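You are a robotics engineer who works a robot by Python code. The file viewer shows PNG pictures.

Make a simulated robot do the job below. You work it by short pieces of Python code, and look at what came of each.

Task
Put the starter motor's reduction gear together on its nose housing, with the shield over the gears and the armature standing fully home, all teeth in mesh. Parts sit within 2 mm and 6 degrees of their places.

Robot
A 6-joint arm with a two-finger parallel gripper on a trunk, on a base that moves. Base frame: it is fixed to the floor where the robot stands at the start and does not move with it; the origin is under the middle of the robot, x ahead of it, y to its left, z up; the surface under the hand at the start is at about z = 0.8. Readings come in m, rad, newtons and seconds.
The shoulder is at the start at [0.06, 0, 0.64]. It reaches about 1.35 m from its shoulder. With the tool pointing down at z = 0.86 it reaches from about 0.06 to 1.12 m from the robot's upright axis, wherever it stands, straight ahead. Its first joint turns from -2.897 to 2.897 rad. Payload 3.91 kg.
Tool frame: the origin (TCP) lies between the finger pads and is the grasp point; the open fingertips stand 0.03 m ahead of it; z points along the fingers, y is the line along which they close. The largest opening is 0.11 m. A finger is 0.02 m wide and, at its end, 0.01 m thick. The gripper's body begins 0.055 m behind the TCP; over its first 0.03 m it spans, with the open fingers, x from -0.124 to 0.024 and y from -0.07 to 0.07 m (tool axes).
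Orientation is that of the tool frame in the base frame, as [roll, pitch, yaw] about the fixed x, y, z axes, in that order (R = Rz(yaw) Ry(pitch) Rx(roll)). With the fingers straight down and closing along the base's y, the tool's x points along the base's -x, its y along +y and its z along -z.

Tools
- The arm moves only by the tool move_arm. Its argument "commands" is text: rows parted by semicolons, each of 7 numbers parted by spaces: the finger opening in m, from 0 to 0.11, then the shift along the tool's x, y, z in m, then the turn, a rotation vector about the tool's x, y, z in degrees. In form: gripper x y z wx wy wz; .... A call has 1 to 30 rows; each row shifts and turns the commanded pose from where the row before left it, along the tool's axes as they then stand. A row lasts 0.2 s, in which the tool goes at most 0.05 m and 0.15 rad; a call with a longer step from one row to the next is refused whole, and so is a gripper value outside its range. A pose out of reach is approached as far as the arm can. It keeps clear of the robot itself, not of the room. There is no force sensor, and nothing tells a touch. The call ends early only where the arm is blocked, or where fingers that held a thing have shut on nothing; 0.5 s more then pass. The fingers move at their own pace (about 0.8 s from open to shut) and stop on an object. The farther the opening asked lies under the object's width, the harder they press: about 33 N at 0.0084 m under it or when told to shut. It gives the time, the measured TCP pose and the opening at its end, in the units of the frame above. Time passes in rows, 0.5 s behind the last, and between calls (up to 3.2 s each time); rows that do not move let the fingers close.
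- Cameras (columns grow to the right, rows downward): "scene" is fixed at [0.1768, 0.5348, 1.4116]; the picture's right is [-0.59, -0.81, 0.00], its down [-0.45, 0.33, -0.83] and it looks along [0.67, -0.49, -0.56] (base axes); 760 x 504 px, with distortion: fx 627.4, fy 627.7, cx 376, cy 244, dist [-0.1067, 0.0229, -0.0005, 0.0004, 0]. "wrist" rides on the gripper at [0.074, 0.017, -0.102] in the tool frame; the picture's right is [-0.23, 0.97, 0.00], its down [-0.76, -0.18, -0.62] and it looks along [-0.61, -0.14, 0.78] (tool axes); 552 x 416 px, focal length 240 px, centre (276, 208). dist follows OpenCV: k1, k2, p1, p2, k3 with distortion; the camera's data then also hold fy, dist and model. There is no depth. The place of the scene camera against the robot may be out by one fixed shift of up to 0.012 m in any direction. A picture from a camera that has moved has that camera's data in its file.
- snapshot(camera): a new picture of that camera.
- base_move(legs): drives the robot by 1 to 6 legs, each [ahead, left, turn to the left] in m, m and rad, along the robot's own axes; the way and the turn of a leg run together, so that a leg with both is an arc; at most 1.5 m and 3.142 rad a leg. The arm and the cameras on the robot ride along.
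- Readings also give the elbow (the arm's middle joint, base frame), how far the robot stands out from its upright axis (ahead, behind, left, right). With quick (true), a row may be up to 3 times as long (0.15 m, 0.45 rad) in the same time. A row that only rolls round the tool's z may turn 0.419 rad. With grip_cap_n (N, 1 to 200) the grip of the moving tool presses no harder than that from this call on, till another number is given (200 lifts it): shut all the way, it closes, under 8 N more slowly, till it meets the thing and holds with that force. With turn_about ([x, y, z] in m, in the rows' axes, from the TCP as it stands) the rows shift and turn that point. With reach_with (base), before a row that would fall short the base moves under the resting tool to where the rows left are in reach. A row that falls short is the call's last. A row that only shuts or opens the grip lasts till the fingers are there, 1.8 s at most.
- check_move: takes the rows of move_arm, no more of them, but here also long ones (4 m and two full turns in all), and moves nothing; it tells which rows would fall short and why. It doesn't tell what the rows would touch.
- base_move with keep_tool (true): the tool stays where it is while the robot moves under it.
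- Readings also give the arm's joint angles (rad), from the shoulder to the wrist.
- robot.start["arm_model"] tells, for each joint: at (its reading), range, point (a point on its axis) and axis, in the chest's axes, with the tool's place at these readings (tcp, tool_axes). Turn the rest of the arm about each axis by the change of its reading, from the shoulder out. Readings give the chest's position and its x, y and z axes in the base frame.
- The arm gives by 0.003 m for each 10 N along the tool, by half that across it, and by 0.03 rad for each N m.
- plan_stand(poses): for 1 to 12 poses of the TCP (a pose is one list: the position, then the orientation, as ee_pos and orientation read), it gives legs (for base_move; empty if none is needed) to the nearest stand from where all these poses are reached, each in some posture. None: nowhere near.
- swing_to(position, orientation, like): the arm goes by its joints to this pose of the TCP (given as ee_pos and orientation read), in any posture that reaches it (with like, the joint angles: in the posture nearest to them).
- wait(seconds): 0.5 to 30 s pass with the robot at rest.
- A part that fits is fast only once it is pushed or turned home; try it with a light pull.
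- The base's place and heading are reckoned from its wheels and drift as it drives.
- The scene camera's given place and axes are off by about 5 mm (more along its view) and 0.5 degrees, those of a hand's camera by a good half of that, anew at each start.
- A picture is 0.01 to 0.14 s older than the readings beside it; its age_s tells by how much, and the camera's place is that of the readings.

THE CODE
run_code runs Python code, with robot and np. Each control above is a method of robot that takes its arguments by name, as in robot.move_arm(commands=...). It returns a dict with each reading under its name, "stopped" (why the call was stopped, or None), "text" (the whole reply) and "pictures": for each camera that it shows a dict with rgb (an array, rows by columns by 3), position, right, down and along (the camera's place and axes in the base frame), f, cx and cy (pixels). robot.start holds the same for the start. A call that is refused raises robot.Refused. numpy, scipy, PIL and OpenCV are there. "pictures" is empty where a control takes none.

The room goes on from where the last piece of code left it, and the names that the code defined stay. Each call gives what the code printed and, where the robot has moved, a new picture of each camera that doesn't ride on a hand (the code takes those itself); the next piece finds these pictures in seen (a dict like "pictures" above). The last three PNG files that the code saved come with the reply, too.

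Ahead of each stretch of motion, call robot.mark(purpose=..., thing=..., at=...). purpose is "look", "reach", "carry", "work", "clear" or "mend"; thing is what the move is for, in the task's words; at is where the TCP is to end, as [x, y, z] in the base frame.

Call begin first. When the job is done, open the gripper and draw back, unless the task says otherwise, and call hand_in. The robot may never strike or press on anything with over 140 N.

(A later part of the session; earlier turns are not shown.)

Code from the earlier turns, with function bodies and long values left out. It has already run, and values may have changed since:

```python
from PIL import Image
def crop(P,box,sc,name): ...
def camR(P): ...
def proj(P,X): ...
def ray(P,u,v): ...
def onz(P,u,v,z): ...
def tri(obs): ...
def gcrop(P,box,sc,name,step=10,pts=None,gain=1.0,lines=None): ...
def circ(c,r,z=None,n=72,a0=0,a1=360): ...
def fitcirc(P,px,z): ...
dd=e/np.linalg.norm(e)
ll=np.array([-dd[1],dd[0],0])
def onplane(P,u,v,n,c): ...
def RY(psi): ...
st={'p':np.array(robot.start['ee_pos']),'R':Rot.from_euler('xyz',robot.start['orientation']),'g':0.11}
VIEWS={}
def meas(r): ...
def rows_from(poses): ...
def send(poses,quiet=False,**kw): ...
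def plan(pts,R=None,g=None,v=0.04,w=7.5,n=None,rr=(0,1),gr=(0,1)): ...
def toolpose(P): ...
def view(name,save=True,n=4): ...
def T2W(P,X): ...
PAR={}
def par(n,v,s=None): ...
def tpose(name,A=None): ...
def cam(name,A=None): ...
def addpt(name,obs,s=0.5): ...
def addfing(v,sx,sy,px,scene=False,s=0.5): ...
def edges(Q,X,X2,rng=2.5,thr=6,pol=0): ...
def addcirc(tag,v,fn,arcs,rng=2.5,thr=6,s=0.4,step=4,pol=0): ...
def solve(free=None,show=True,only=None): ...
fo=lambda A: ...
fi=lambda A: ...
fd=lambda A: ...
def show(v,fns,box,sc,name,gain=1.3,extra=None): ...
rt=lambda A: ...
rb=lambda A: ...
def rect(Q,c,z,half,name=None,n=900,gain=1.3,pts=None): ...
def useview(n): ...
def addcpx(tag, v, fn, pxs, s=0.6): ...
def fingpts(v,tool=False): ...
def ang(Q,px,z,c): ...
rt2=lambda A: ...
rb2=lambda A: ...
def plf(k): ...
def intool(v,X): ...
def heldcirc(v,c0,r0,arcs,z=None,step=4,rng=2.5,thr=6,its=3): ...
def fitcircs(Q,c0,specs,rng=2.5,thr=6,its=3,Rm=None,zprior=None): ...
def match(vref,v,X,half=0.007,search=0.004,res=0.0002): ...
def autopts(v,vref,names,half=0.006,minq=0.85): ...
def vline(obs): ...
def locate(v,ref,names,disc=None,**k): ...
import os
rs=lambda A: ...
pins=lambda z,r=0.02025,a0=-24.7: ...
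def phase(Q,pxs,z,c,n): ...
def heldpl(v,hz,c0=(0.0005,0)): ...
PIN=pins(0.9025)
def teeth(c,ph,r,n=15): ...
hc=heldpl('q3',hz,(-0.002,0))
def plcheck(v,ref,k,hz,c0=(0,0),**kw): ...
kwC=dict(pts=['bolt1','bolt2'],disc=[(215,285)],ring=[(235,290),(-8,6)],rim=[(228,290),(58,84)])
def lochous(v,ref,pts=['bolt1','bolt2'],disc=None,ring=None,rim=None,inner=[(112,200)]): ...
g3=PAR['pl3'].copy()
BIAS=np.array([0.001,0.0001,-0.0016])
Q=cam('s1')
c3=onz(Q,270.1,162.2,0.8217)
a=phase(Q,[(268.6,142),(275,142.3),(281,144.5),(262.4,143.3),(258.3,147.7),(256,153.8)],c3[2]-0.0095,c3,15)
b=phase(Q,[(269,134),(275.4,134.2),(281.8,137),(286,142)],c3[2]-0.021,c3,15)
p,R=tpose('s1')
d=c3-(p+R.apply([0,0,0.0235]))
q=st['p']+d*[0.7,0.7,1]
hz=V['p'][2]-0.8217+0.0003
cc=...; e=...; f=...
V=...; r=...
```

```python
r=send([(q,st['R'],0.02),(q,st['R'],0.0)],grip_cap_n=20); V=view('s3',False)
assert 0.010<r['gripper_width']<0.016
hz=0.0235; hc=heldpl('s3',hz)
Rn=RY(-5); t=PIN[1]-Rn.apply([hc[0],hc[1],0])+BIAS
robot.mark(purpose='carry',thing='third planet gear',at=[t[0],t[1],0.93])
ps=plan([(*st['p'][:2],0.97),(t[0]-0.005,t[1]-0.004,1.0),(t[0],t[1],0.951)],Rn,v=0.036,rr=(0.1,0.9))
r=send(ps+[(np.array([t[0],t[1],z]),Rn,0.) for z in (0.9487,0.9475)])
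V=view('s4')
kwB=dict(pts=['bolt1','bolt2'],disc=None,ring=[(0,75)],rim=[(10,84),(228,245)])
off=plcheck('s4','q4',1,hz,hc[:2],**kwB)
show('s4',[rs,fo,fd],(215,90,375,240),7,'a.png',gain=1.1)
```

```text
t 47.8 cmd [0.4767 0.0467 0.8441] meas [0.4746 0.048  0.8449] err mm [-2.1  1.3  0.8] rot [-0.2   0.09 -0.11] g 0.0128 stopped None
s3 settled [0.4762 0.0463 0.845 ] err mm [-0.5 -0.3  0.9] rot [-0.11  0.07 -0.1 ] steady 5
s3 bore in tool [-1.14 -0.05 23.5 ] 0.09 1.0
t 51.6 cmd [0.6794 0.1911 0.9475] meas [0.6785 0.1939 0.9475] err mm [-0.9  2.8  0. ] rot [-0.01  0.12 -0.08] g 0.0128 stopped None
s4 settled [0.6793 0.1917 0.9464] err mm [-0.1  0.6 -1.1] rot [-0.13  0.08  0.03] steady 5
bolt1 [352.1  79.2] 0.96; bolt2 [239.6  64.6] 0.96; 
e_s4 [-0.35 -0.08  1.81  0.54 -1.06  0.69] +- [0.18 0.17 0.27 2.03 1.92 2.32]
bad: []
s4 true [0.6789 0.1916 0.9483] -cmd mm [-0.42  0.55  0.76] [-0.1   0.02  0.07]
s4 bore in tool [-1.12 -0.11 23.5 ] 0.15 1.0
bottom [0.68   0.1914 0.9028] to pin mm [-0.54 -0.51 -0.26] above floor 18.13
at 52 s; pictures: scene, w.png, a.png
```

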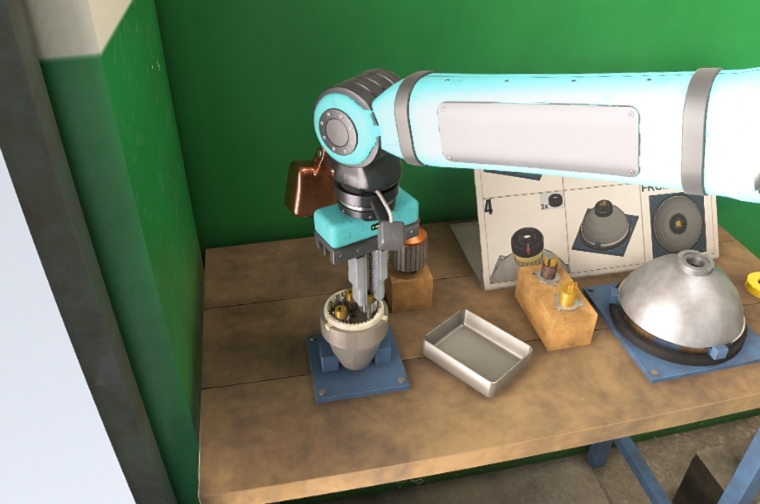

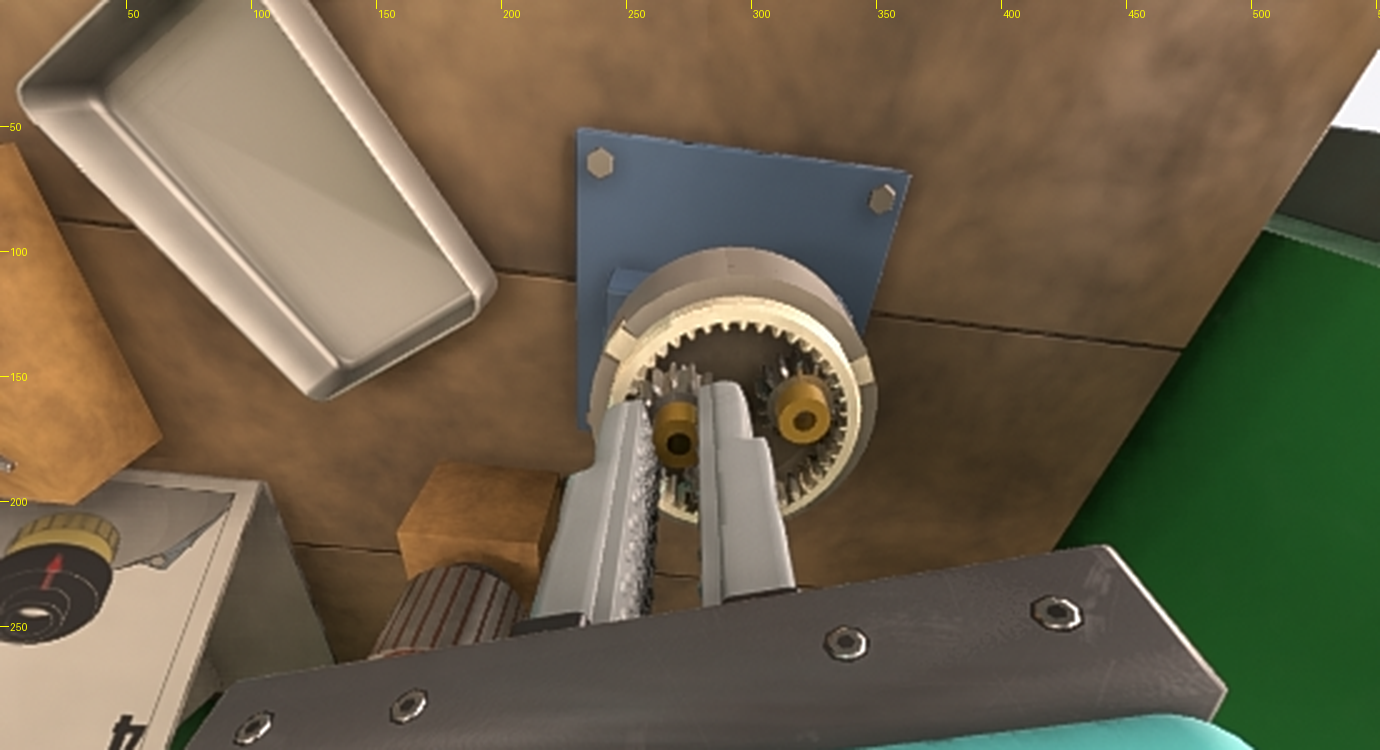

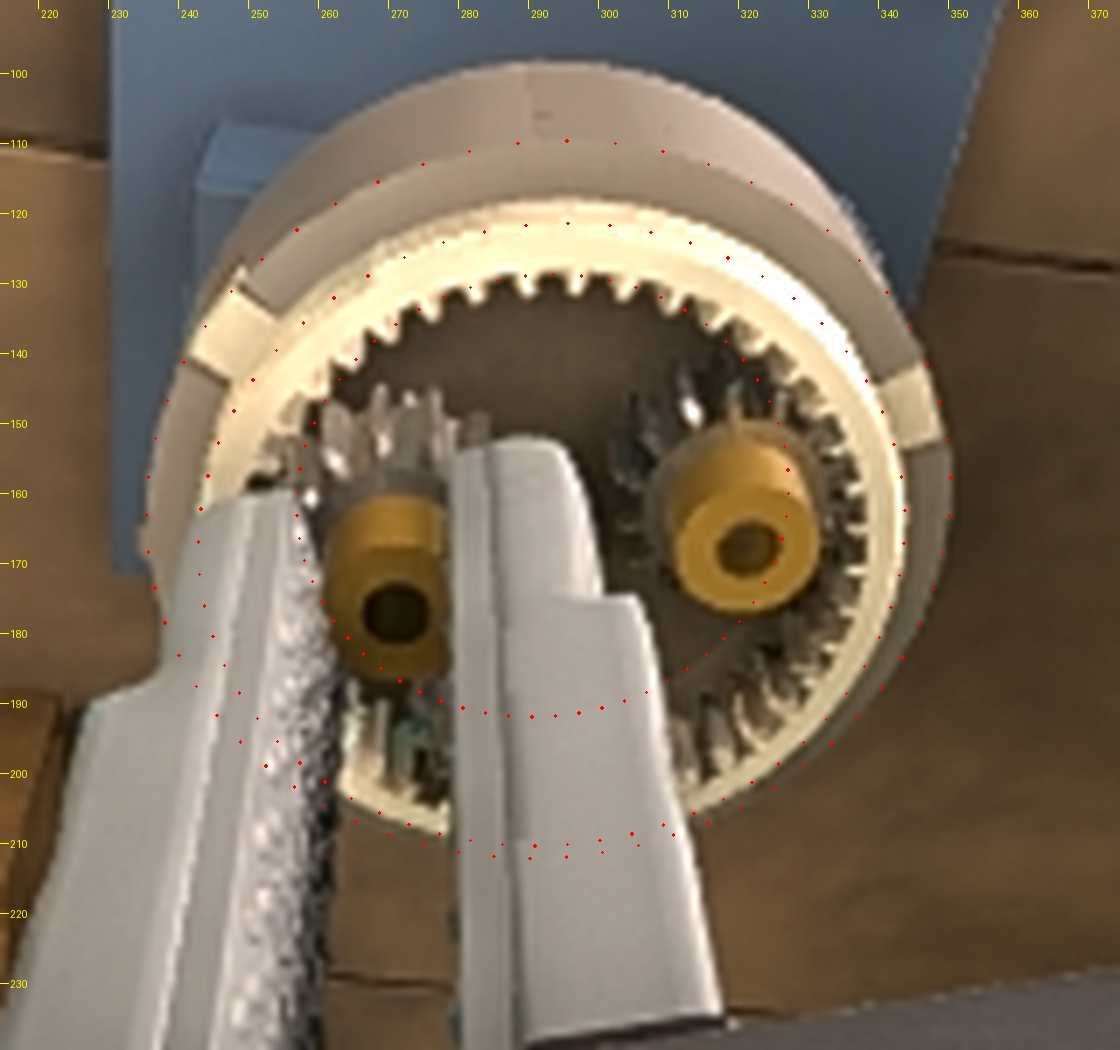

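```python
q=st['p']+[-0.0002,-0.0003,0]
r=send([(q+[0,0,-z],st['R'],0.) for z in (0.001,0.003,0.005,0.0075,0.010)])
if r['ee_pos'][2]-st['p'][2]<0.0032:
    r=send([(q+[0,0,-z],st['R'],0.) for z in (0.013,0.016,0.0184,0.0196)])
V=view('s5',False); off=plcheck('s5','s4',1,hz,hc[:2],**kwB)
gcrop(V,(215,100,375,240),7,'a.png',step=5,gain=1.2); gcrop(V['scene'],(310,260,395,340),11,'b.png')
```

```text
t 53.0 cmd [0.6792 0.1908 0.9375] meas [0.6765 0.1914 0.9389] err mm [-2.7  0.6  1.4] rot [-0.09  0.01 -0.08] g 0.0128 stopped None
t 54.2 cmd [0.6792 0.1908 0.9279] meas [0.6775 0.1919 0.9287] err mm [-1.7  1.1  0.8] rot [-0.09  0.01 -0.08] g 0.0128 stopped None
s5 settled [0.679  0.1917 0.93  ] err mm [-0.2  0.9  2.1] rot [-0.18 -0.05 -0.07] steady 5
bolt1 [358.9  84. ] 0.95; bolt2 [238.   68.5] 0.97; 
e_s5 [-0.87 -0.67  0.15 -1.19 -1.26  1.22] +- [0.15 0.14 0.23 2.1  1.87 2.36]
bad: []
s5 true [0.6781 0.191  0.9302] -cmd mm [-1.06  0.24  2.27] [-0.25 -0.12 -0.  ]
s5 bore in tool [-1.12 -0.1  23.5 ] 0.14 1.0
bottom [0.6793 0.1907 0.8847] to pin mm [ 0.19  0.2  17.83] above floor 0.05
at 54 s; pictures: scene, a.png, b.png
```

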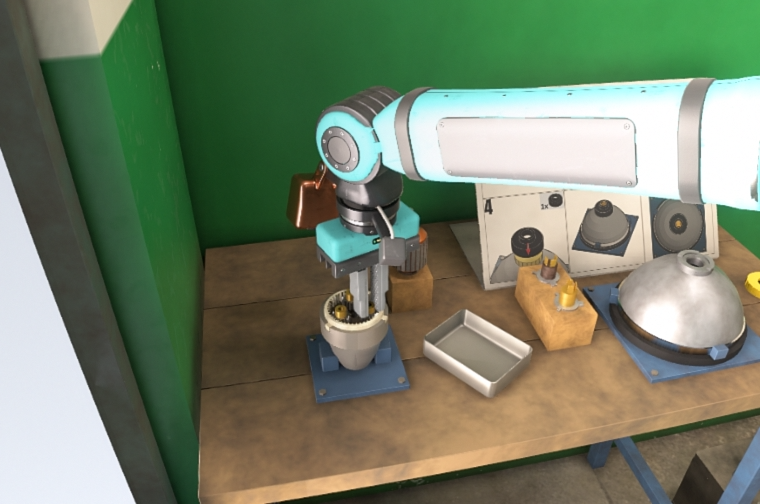

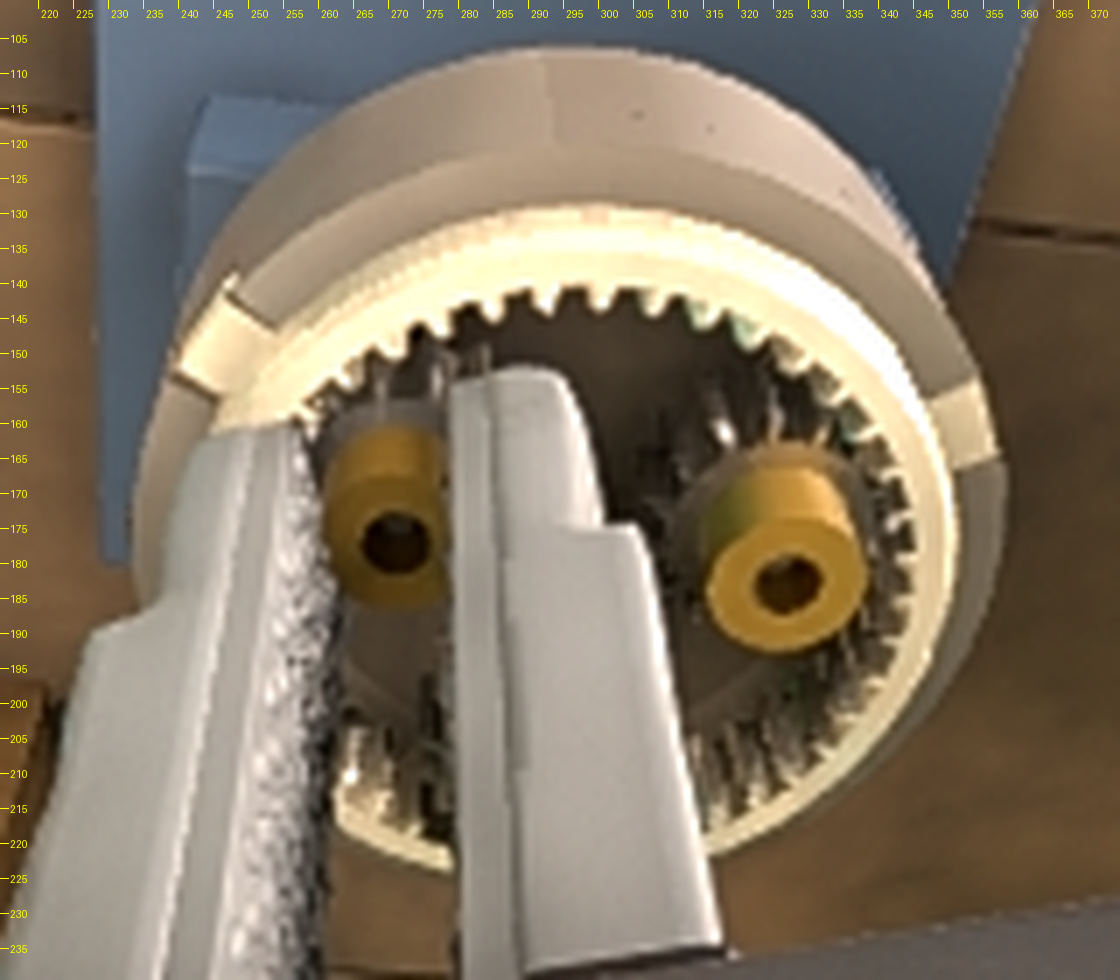

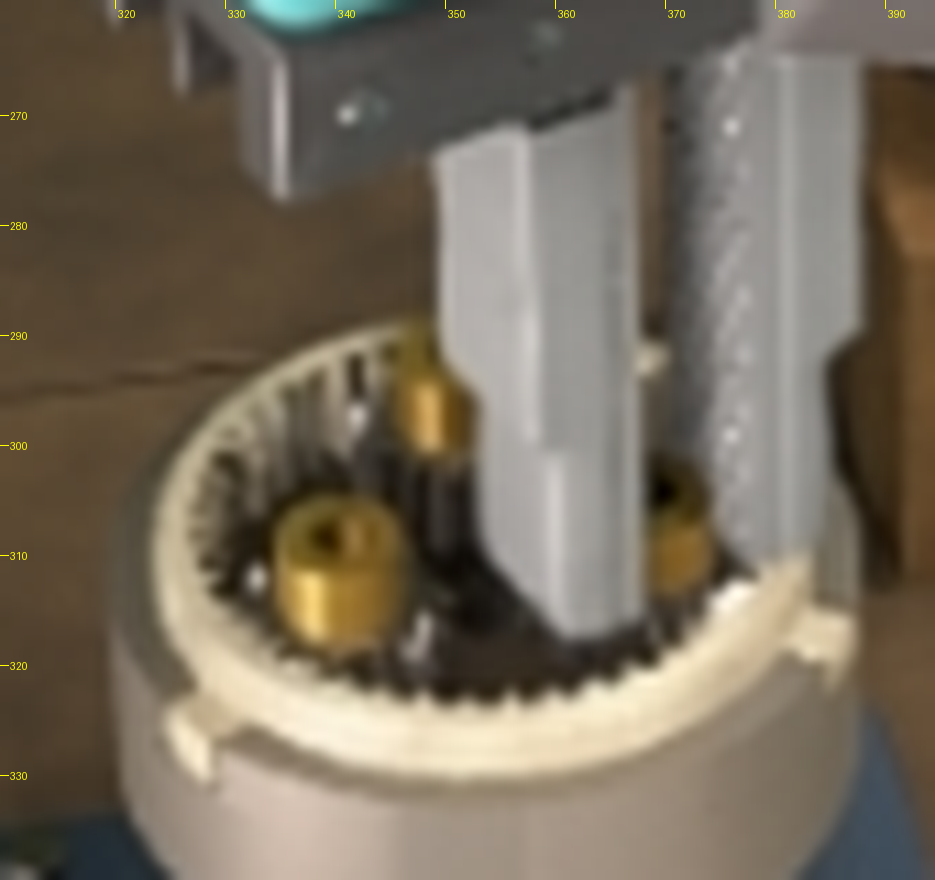

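```python
par('Sh',PAR['shc'][:2]); par('ShT',[0.819,0.0385]); par('ShB',[0.0395]); par('ShH',[0.828,0.0145,0.0118])
sT=lambda A:(*A['Sh'],*A['ShT']); sB=lambda A:(*A['Sh'],A['zt'][0],A['ShB'][0]); sHo=lambda A:(*A['Sh'],A['ShH'][0],A['ShH'][1]); sHi=lambda A:(*A['Sh'],A['ShH'][0],A['ShH'][2]); sHb=lambda A:(*A['Sh'],A['ShT'][0],A['ShH'][1])
addcpx('sT','r1',sT,[(0,119),(20,146),(50,166.5),(90,178.7),(115,171),(124.5,145),(105,107),(60,71.5),(24,63),(3,71)])
addcpx('sB','r1',sB,[(48,56.3),(80,66),(105,81.5),(125,104),(137.5,136),(131,160)])
addcpx('sHo','r1',sHo,[(23.8,122),(40,109.7),(60,119),(78.8,146),(65,156.5),(40,148.5)])
addcpx('sHi','r1',sHi,[(29.8,125),(42,115.6),(60,123),(73,143),(62,152.6),(42,145)])
addcpx('sHb','r1',sHb,[(50,105),(70,112.5),(87.7,138)])
addcpx('sT','start',sT,[(284,220),(303,233.8),(303,204.5)]); addcpx('sHo','start',sHo,[(297.5,224),(311.5,223),(304.5,218.2)])
addcpx('sT','S',sT,[(371.5,246),(388,234),(380,258)]); addcpx('sB','S',sB,[(381,266)],1.0)
addcpx('sT','r3',sT,[(58,255.5),(94.5,232),(0,172)],1); addcpx('sHo','r3',sHo,[(47.3,236),(30,245.5),(10,215)],1); addcpx('sB','r3',sB,[(108.5,222)],1)
solve(['Sh','ShT','ShB','ShH'],only=['s'])
show('r1',[sT,sB,sHo,sHi,sHb],(0,48,150,188),7,'a.png')
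addpt('boardTL',{'S':(467,91.5)}|{},0.5) if False else None
print('board front-left-bottom',tri([(cam('S'),484,289),(cam('h1'),104,106),(cam('start'),260,155.5)]))
print('board back-left-bottom',tri([(cam('S'),449.5,225),(cam('h1'),114.5,216.5)]))
fb=tri([(cam('S'),484,289),(cam('h1'),104,106),(cam('start'),260,155.5)])[0]
tl=onplane(cam('S'),467,91.5,ll,fb@ll); print('top left',tl,tl@dd,tl@ll)
gcrop(VIEWS['s1']['scene'],(360,70,520,320),4.5,'b.png'); gcrop(VIEWS['h1'],(0,70,240,290),5,'c.png',gain=1.3)
```

```text
Sh [863.69   6.31] +- [0.24 0.47]
ShT [815.86  39.61] +- [0.54 0.19]
ShB [41.61] +- [0.39]
ShH [826.54  15.72  12.48] +- [0.51 0.17 0.19]
bad: [('sHo@r3', 1.7)]
board front-left-bottom (array([ 0.7072, -0.0456,  0.8004]), [array([-0.7,  0.5]), array([-1.3,  0.5]), array([ 0.1, -0.4])])
board back-left-bottom (array([ 0.8867, -0.1348,  0.7913]), [array([-0.3,  0.2]), array([-0.5,  0.1])])
top left [ 0.8385 -0.1061  1.0659] 0.8058627132698188 0.2546575434373542
at 54 s; pictures: a.png, b.png, c.png
```

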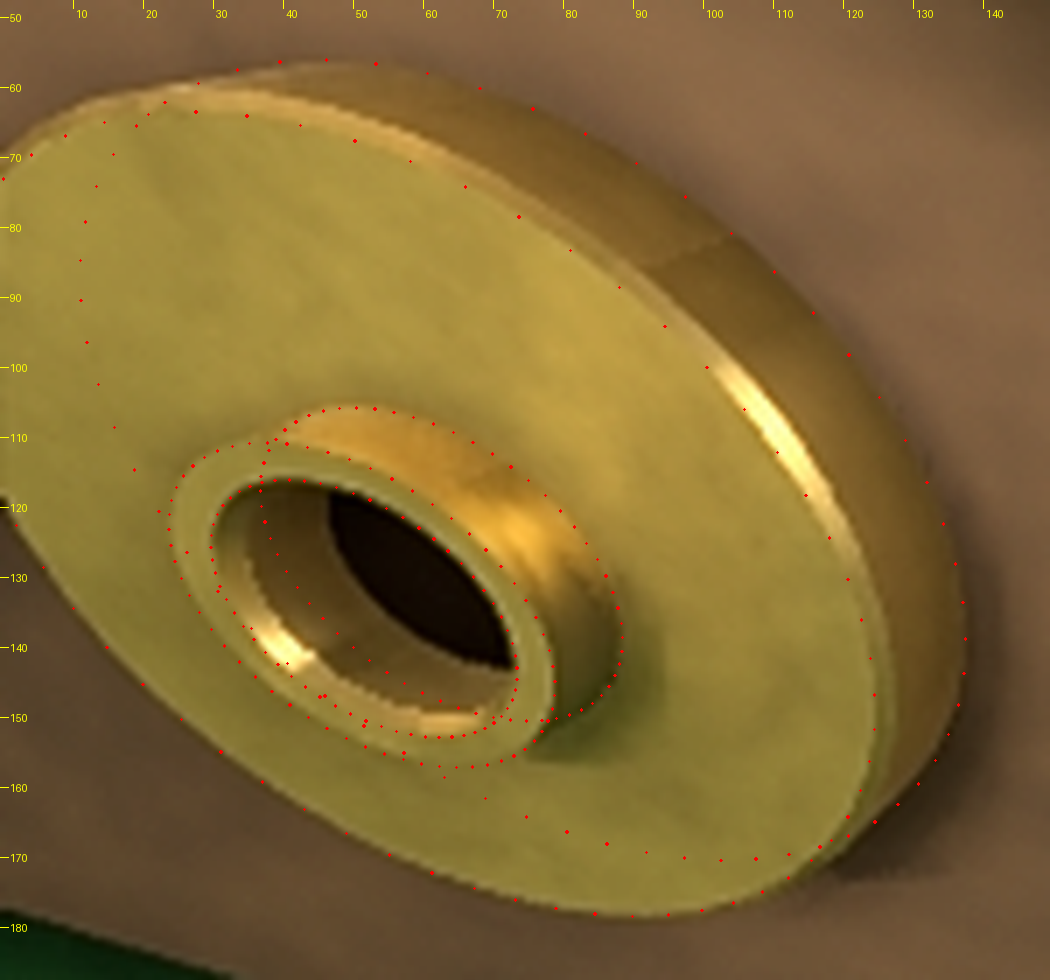

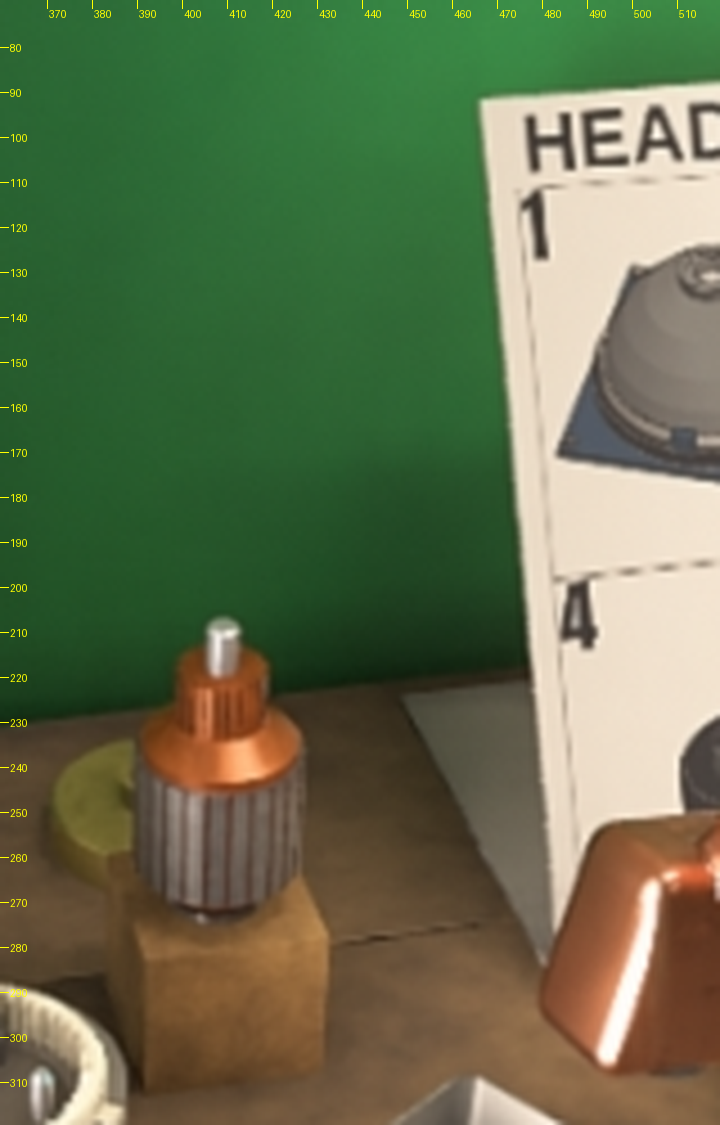

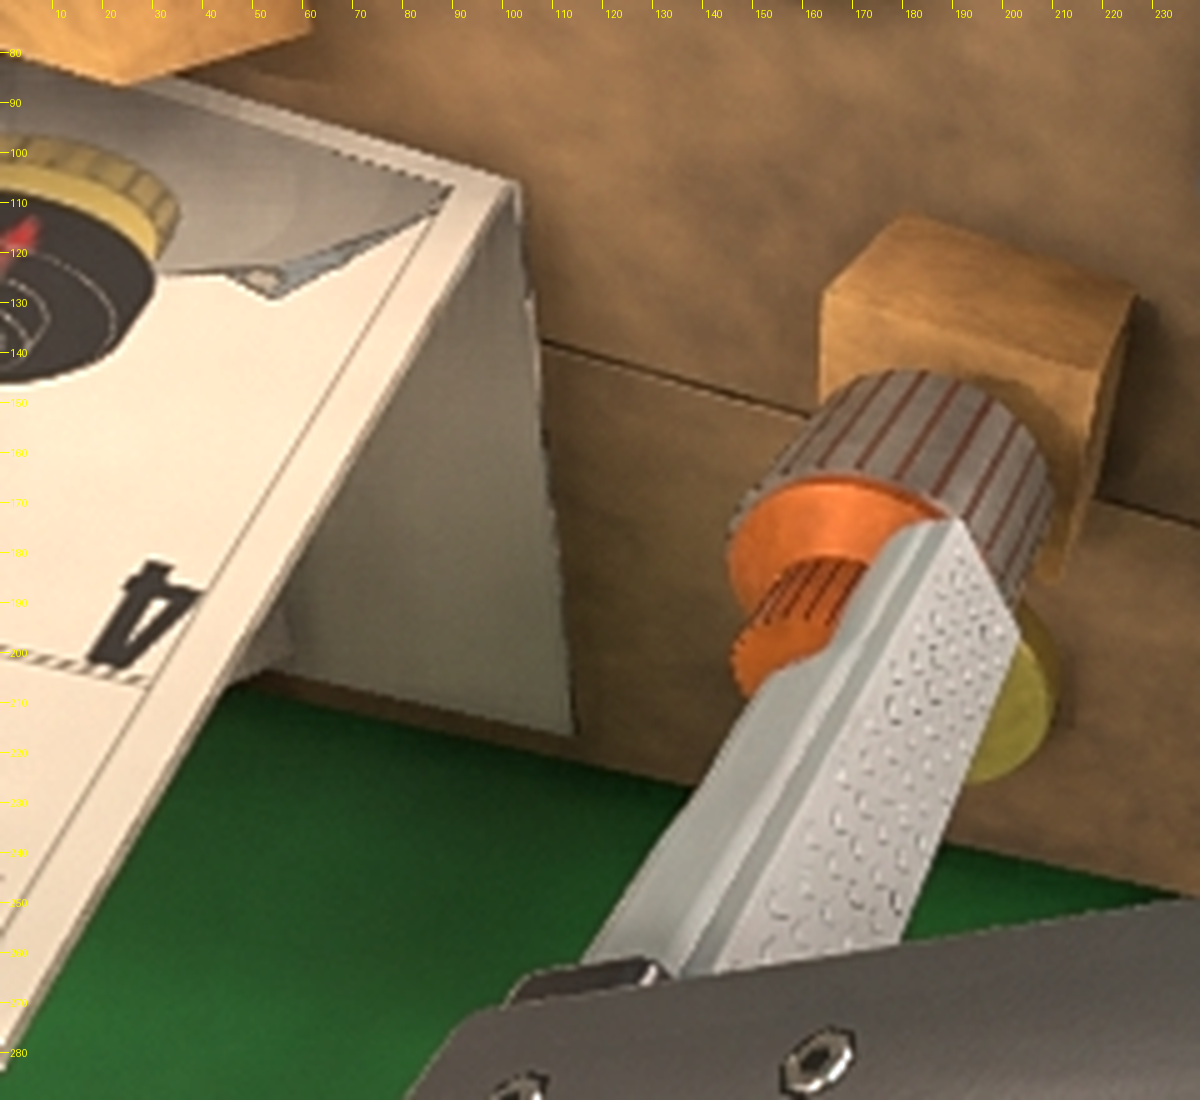

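```python
Q=cam('S')
for px in [(155,0),(175,115),(190,190),(202,255)]:
    q=onplane(Q,*px,ll,0.690); print('corner d',q@dd)
def boxl(lo,hi):
    import itertools
    C=np.array(list(itertools.product(*zip(lo,hi)))); return [(C[i],C[j]) for i in range(8) for j in range(i+1,8) if (C[i]!=C[j]).sum()==1]
BOX={'copper':((-0.124,-0.01,-0.135),(-0.07,0.052,-0.075)),'cam':((0.062,0.0,-0.128),(0.102,0.036,-0.088)),'body':((-0.024,-0.055,-0.103),(0.024,0.055,-0.055))}
def handshow(v,sc=4,w=200,h=170):
    p,R=tpose(v); Q=cam('S:'+v); c=proj(Q,p+R.apply([-0.01,0,-0.1]))[0].astype(int)
    x0=int(c[0]-w//2); y0=int(max(0,c[1]-h//2))
    gcrop(Q,(x0,y0,x0+w,y0+h),sc,'t.png',step=20,gain=1.2,lines=[proj(Q,p+R.apply(np.array(e))) for b in BOX.values() for e in boxl(*b)]); im=Image.open('t.png').copy(); os.remove('t.png'); return im
def tile(ims,nc,name):
    w,h=ims[0].size; I=Image.new('RGB',(w*nc,h*((len(ims)+nc-1)//nc)))
    for i,im in enumerate(ims): I.paste(im,((i%nc)*w,(i//nc)*h))
    I.save(name)
tile([handshow(v) for v in ['start','s1','r3','q4']],2,'a.png')
```

```text
corner d 0.8758655007801197
corner d 0.8701021651932517
corner d 0.8801421283020355
corner d 0.8722994898753678
at 54 s; pictures: a.png
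```

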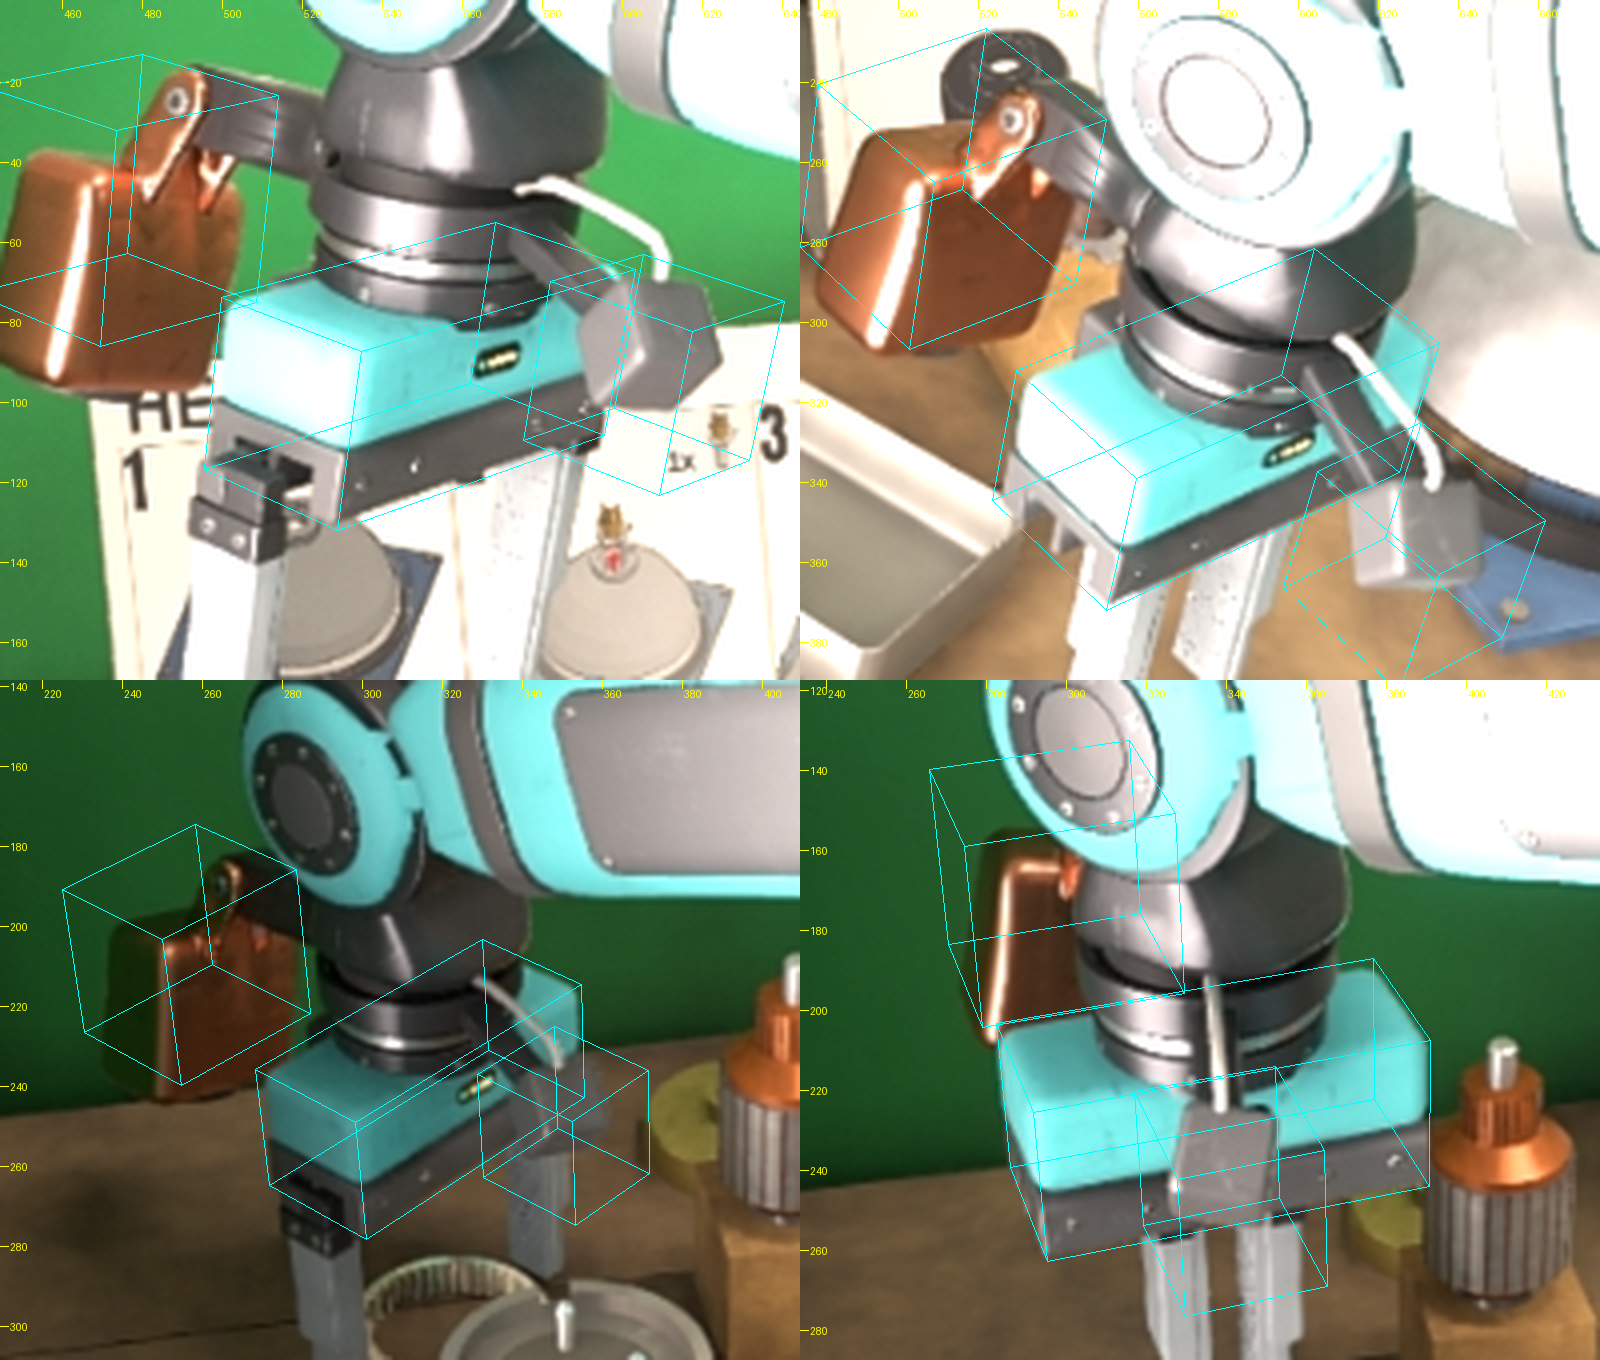

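```python
BOX={'copper':((-0.124,-0.012,-0.145),(-0.06,0.052,-0.055)),'cam':((0.062,0.002,-0.128),(0.098,0.034,-0.090)),'body':((-0.024,-0.055,-0.103),(0.024,0.055,-0.055)),'wrist':((-0.045,-0.045,-0.25),(0.045,0.045,-0.10))}
def grid(lo,hi,s=0.006): return np.stack(np.meshgrid(*[np.linspace(a,b,max(2,int((b-a)/s)+1)) for a,b in zip(lo,hi)]),-1).reshape(-1,3)
HP={k:grid(*b) for k,b in BOX.items()}
def dcyl(X,c,r,z0,z1):
    a=np.linalg.norm(X[:,:2]-c[:2],axis=1)-r; b=np.maximum(X[:,2]-z1,z0-X[:,2]); return np.where((a>0)&(b>0),np.hypot(a,b),np.maximum(a,b))
def dboard(X):
    d=X@dd; l=X@ll; n=np.array([-0.266,0.145]); n/=np.linalg.norm(n)
    a=(d-0.661)*n[0]+(X[:,2]-0.8)*n[1]; b=l-0.255; c=X[:,2]-1.067; M=np.stack([np.maximum(a,c),b]); return np.where((M>0).all(0),np.linalg.norm(M,axis=0),M.max(0))
AR=PAR['armtop'].copy()
OBST={'back':lambda X:0.873-X@dd,'left':lambda X:0.69-X@ll,'board':dboard,
'armature':lambda X:np.minimum.reduce([dcyl(X,AR,0.028,0.8,0.92),dcyl(X,AR,0.015,0.8,0.943),dcyl(X,AR,0.006,0.8,0.959),dcyl(X,AR,0.043,0.8,0.855)]),
'housing':lambda X:np.minimum(dcyl(X,PAR['H'],0.043,0.8,0.898),dcyl(X,PAR['H'],0.028,0.8,0.907))}
def clear(ps,held=None,gw=None,skip=()):
    out={}
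    for i,(q,R,g) in enumerate(ps):
        g=gw or g; H=dict(HP); H['f']=np.r_[grid((-.01,g/2,-0.07),(.01,g/2+.015,0.03)),grid((-.01,-g/2-.015,-0.07),(.01,-g/2,0.03))]
        if held is not None: H['held']=held
        for k,X in H.items():
            W_=q+R.apply(X)
            for o,f in OBST.items():
                if (k,o) in skip: continue
                m=round(float(f(W_).min()*1000),1)
                if m<out.get(o,(1e9,))[0]: out[o]=(m,k,i)
    print(len(ps),out)
sh=PAR['Sh']; sv=dict(st)
ps1=plan([(*st['p'][:2],0.975),(0.725,0.172,0.99)],RY(6),g=0.034,gr=(0.4,1),rr=(0.3,1),v=0.03); clear(ps1[1:])
st.update(p=ps1[-1][0],R=ps1[-1][1],g=ps1[-1][2])
ps2=plan([(0.82,0.13,1.015),(sh[0],sh[1]+0.003,1.0),(sh[0]+0.0005,sh[1],0.872)],RY(37),g=0.05,rr=(0,0.45),gr=(0,0.5),v=0.035); clear(ps2)
st.update(sv)
print(robot.check_move(commands=rows_from(ps1+ps2))['text'])
```

```text
3 {'back': (173.9, 'copper', 2), 'left': (122.2, 'copper', 2), 'board': (218.4, 'f', 2), 'armature': (68.4, 'f', 2), 'housing': (31.0, 'f', 0)}
12 {'back': (21.6, 'copper', 11), 'left': (110.8, 'copper', 2), 'board': (30.3, 'cam', 11), 'armature': (28.1, 'body', 11), 'housing': (55.3, 'f', 0)}
every row is in reach
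at 54 s; pictures: scene
```

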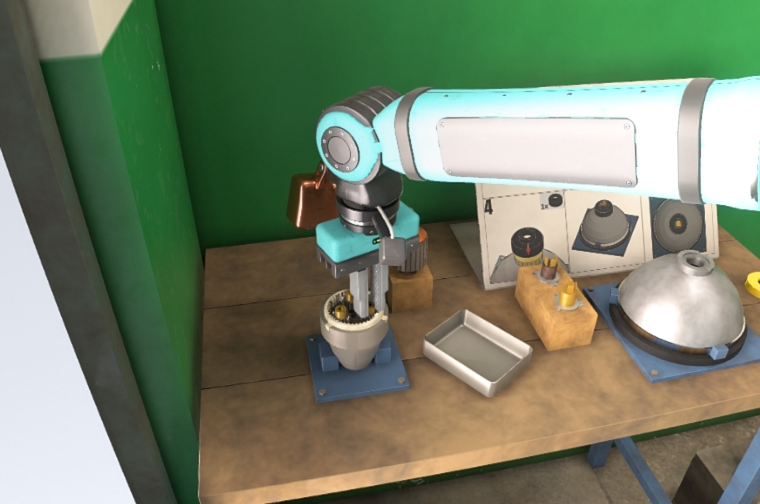

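```python
robot.mark(purpose='clear',thing='third planet gear',at=[0.6792,0.1908,0.93])
r=send([(st['p']+[0,0,0.001],st['R'],0.024),(st['p']+[0,0,0.001],st['R'],0.024)])
robot.mark(purpose='reach',thing='shield',at=[sh[0],sh[1],0.849])
r=send(plan([(*st['p'][:2],0.975),(0.725,0.172,0.99)],RY(6),g=0.034,gr=(0.4,1),rr=(0.3,1),v=0.03))
V=view('t0')
lochous('t0','p4',pts=['bolt1'],ring=[(0,80),(230,290)],rim=[(0,84),(228,290)])
hubs=pins(0.9066)
show('t0',[rs,fo],(230,10,390,170),7,'a.png',gain=1.3,extra=np.concatenate([circ(h,0.00708,n=25) for h in hubs]))
show('S:t0',[],(310,270,395,340),12,'b.png',gain=1.1,extra=np.concatenate([circ(h,0.00708,n=25) for h in hubs]))
```

```text
t 54.9 cmd [0.6792 0.1908 0.9289] meas [0.6773 0.1928 0.9292] err mm [-1.9  2.   0.3] rot [-0.08  0.12 -0.08] g 0.0234 stopped None
t 56.2 cmd [0.725 0.172 0.99 ] meas [0.7244 0.1725 0.9924] err mm [-0.6  0.5  2.4] rot [-0.02 -0.12 -0.18] g 0.034 stopped None
t0 settled [0.7244 0.1715 0.9911] err mm [-0.6 -0.5  1.1] rot [ 0.05 -0.02 -0.06] steady 5
bolt1 [367.4  31.3] 0.84; 
e_t0 [-0.03  0.31  0.09 -1.09 -0.73  0.36] +- [0.24 0.25 0.3  2.29 2.38 2.63]
bad: [('sHo@r3', 1.7)]
t0 true [0.7244 0.1718 0.9912] -cmd mm [-0.62 -0.22  1.2 ] [-0.01 -0.07 -0.04]
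at 56 s; pictures: scene, w.png, a.png, b.png
```

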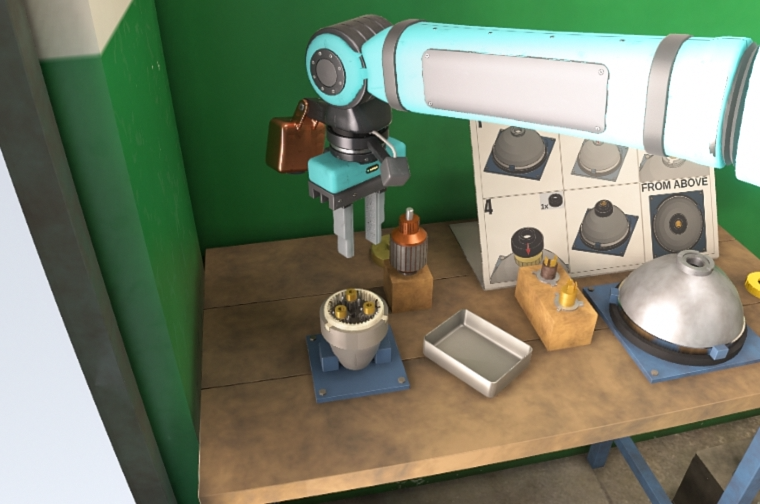

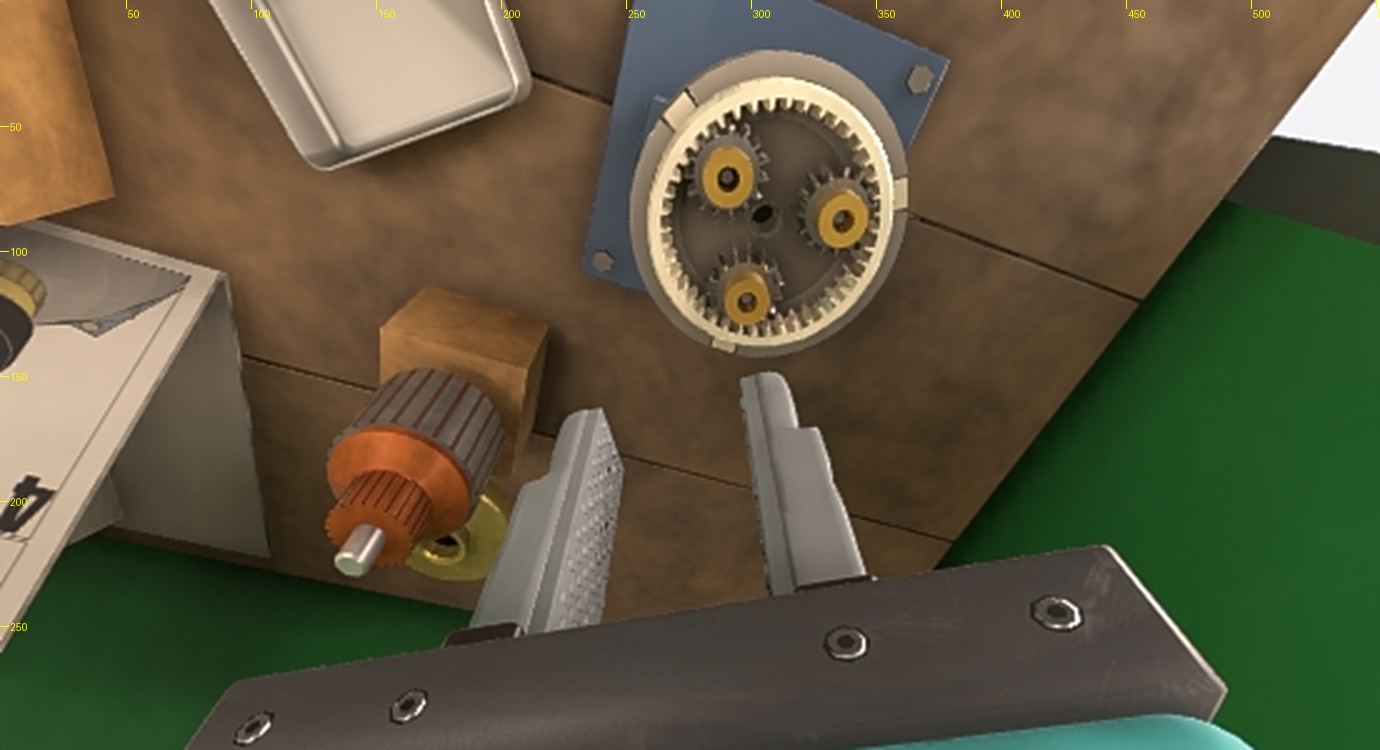

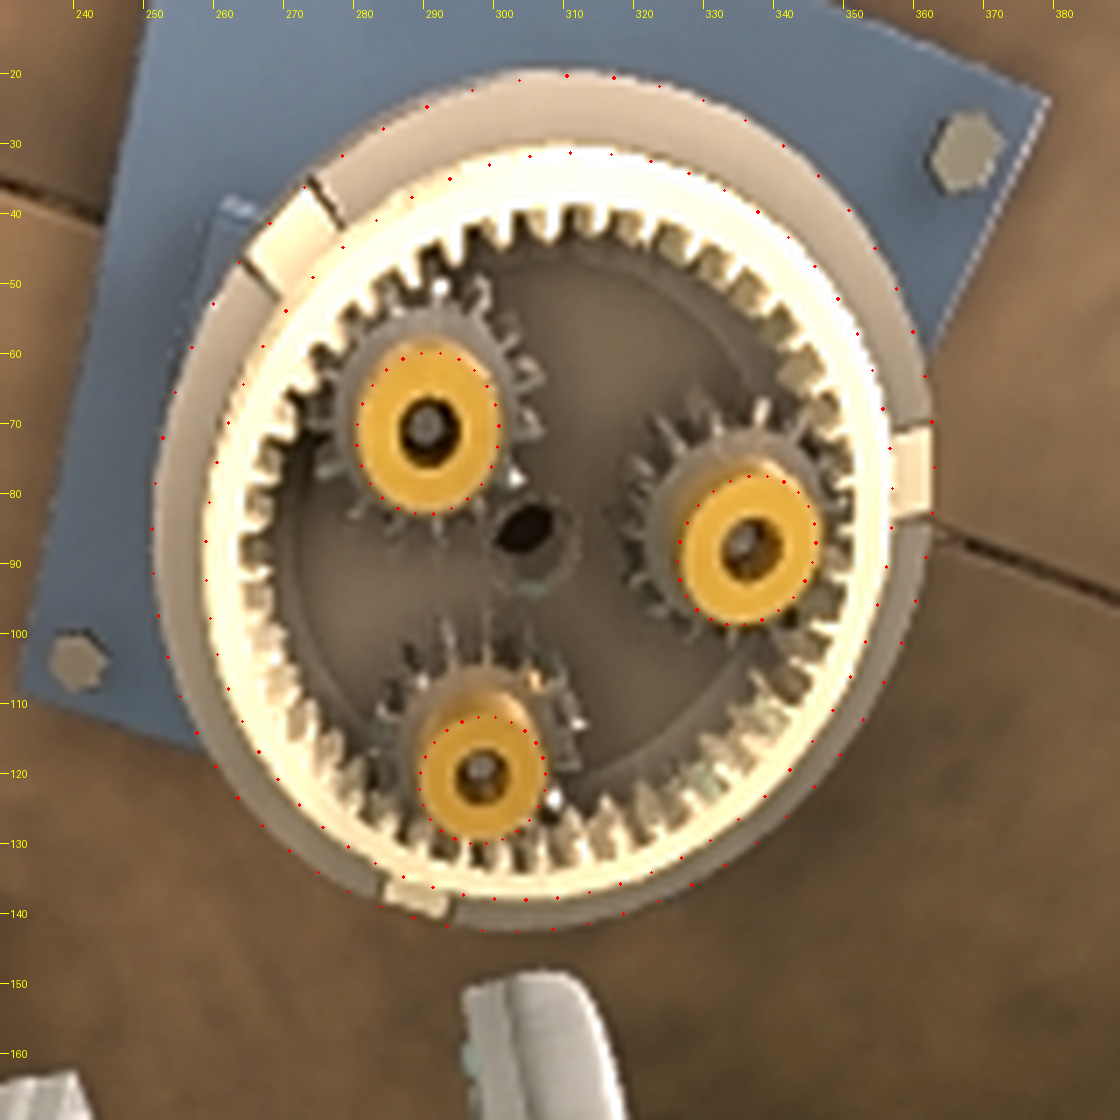

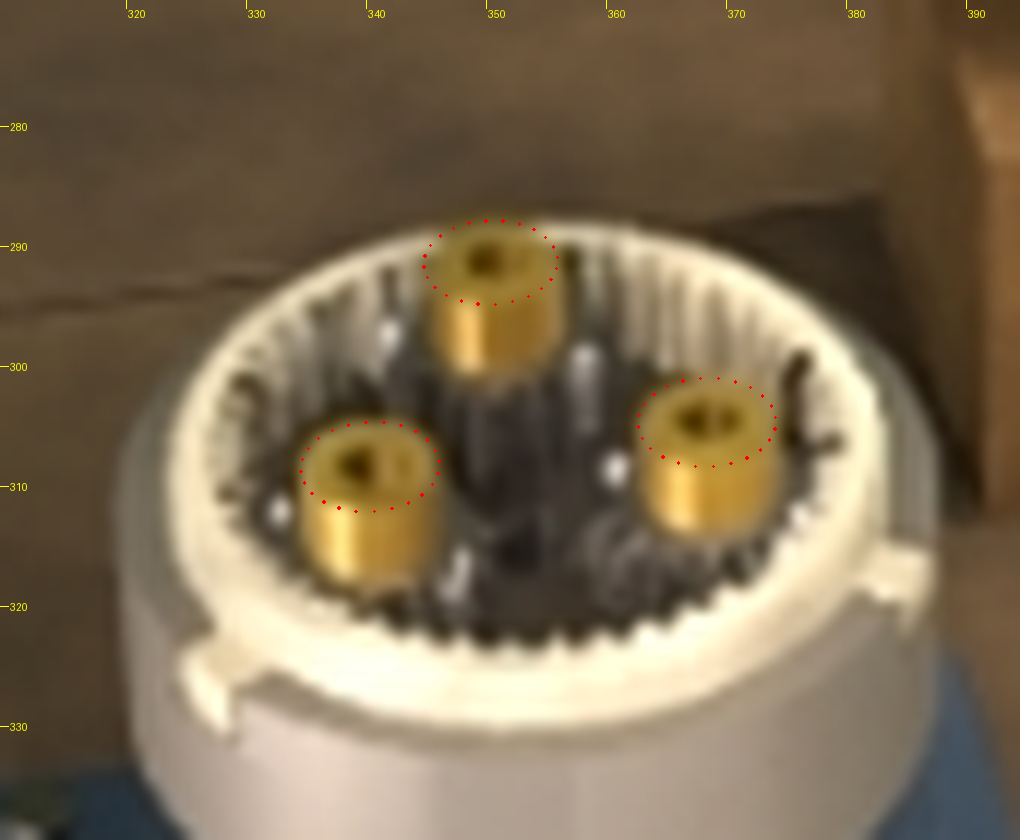

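```python
Q=cam('t0'); zg=0.8973
print('B',phase(Q,[(292.3,51.5),(298.7,54),(303.8,61.5),(304.5,70),(303,77.7),(292.2,84.5),(286,84),(280.7,81.5),(276.5,75),(275.5,68),(286,53)],zg,hubs[1],15))
print('C',phase(Q,[(338.2,68.8),(331.5,69.5),(325.8,72),(321.7,77),(319.8,83.5),(320.5,91),(324,97),(329,99.5),(344,71)],zg,hubs[2],15))
print('A',phase(Q,[(294.3,104),(299.6,103.5),(305.8,106.5),(311.5,112.7),(289.8,107),(285.5,111.5)],zg,hubs[0],15))
addpt('armtop',{'t0':(140.3,225)}); solve(['armtop'],only=['armtop'])
r=send(plan([(0.82,0.13,1.015),(sh[0],sh[1]+0.003,1.0),(sh[0]+0.0005,sh[1],0.872)],RY(37),g=0.05,rr=(0,0.45),gr=(0,0.5),v=0.035))
V=view('t1')
```

```text
B (23.52, 0.33)
C (20.83, 0.56)
A (22.19, 0.64)
armtop [763.41  61.67 956.58] +- [0.71 0.56 0.74]
bad: []
t 59.5 cmd [0.8642 0.0063 0.872 ] meas [0.8612 0.0067 0.8732] err mm [-3.   0.4  1.2] rot [-0.14  0.04 -0.01] g 0.05 stopped None
t1 settled [0.8628 0.0066 0.8739] err mm [-1.3  0.3  1.9] rot [-0.02  0.13  0.05] steady 5
at 60 s; pictures: scene, w.png
```

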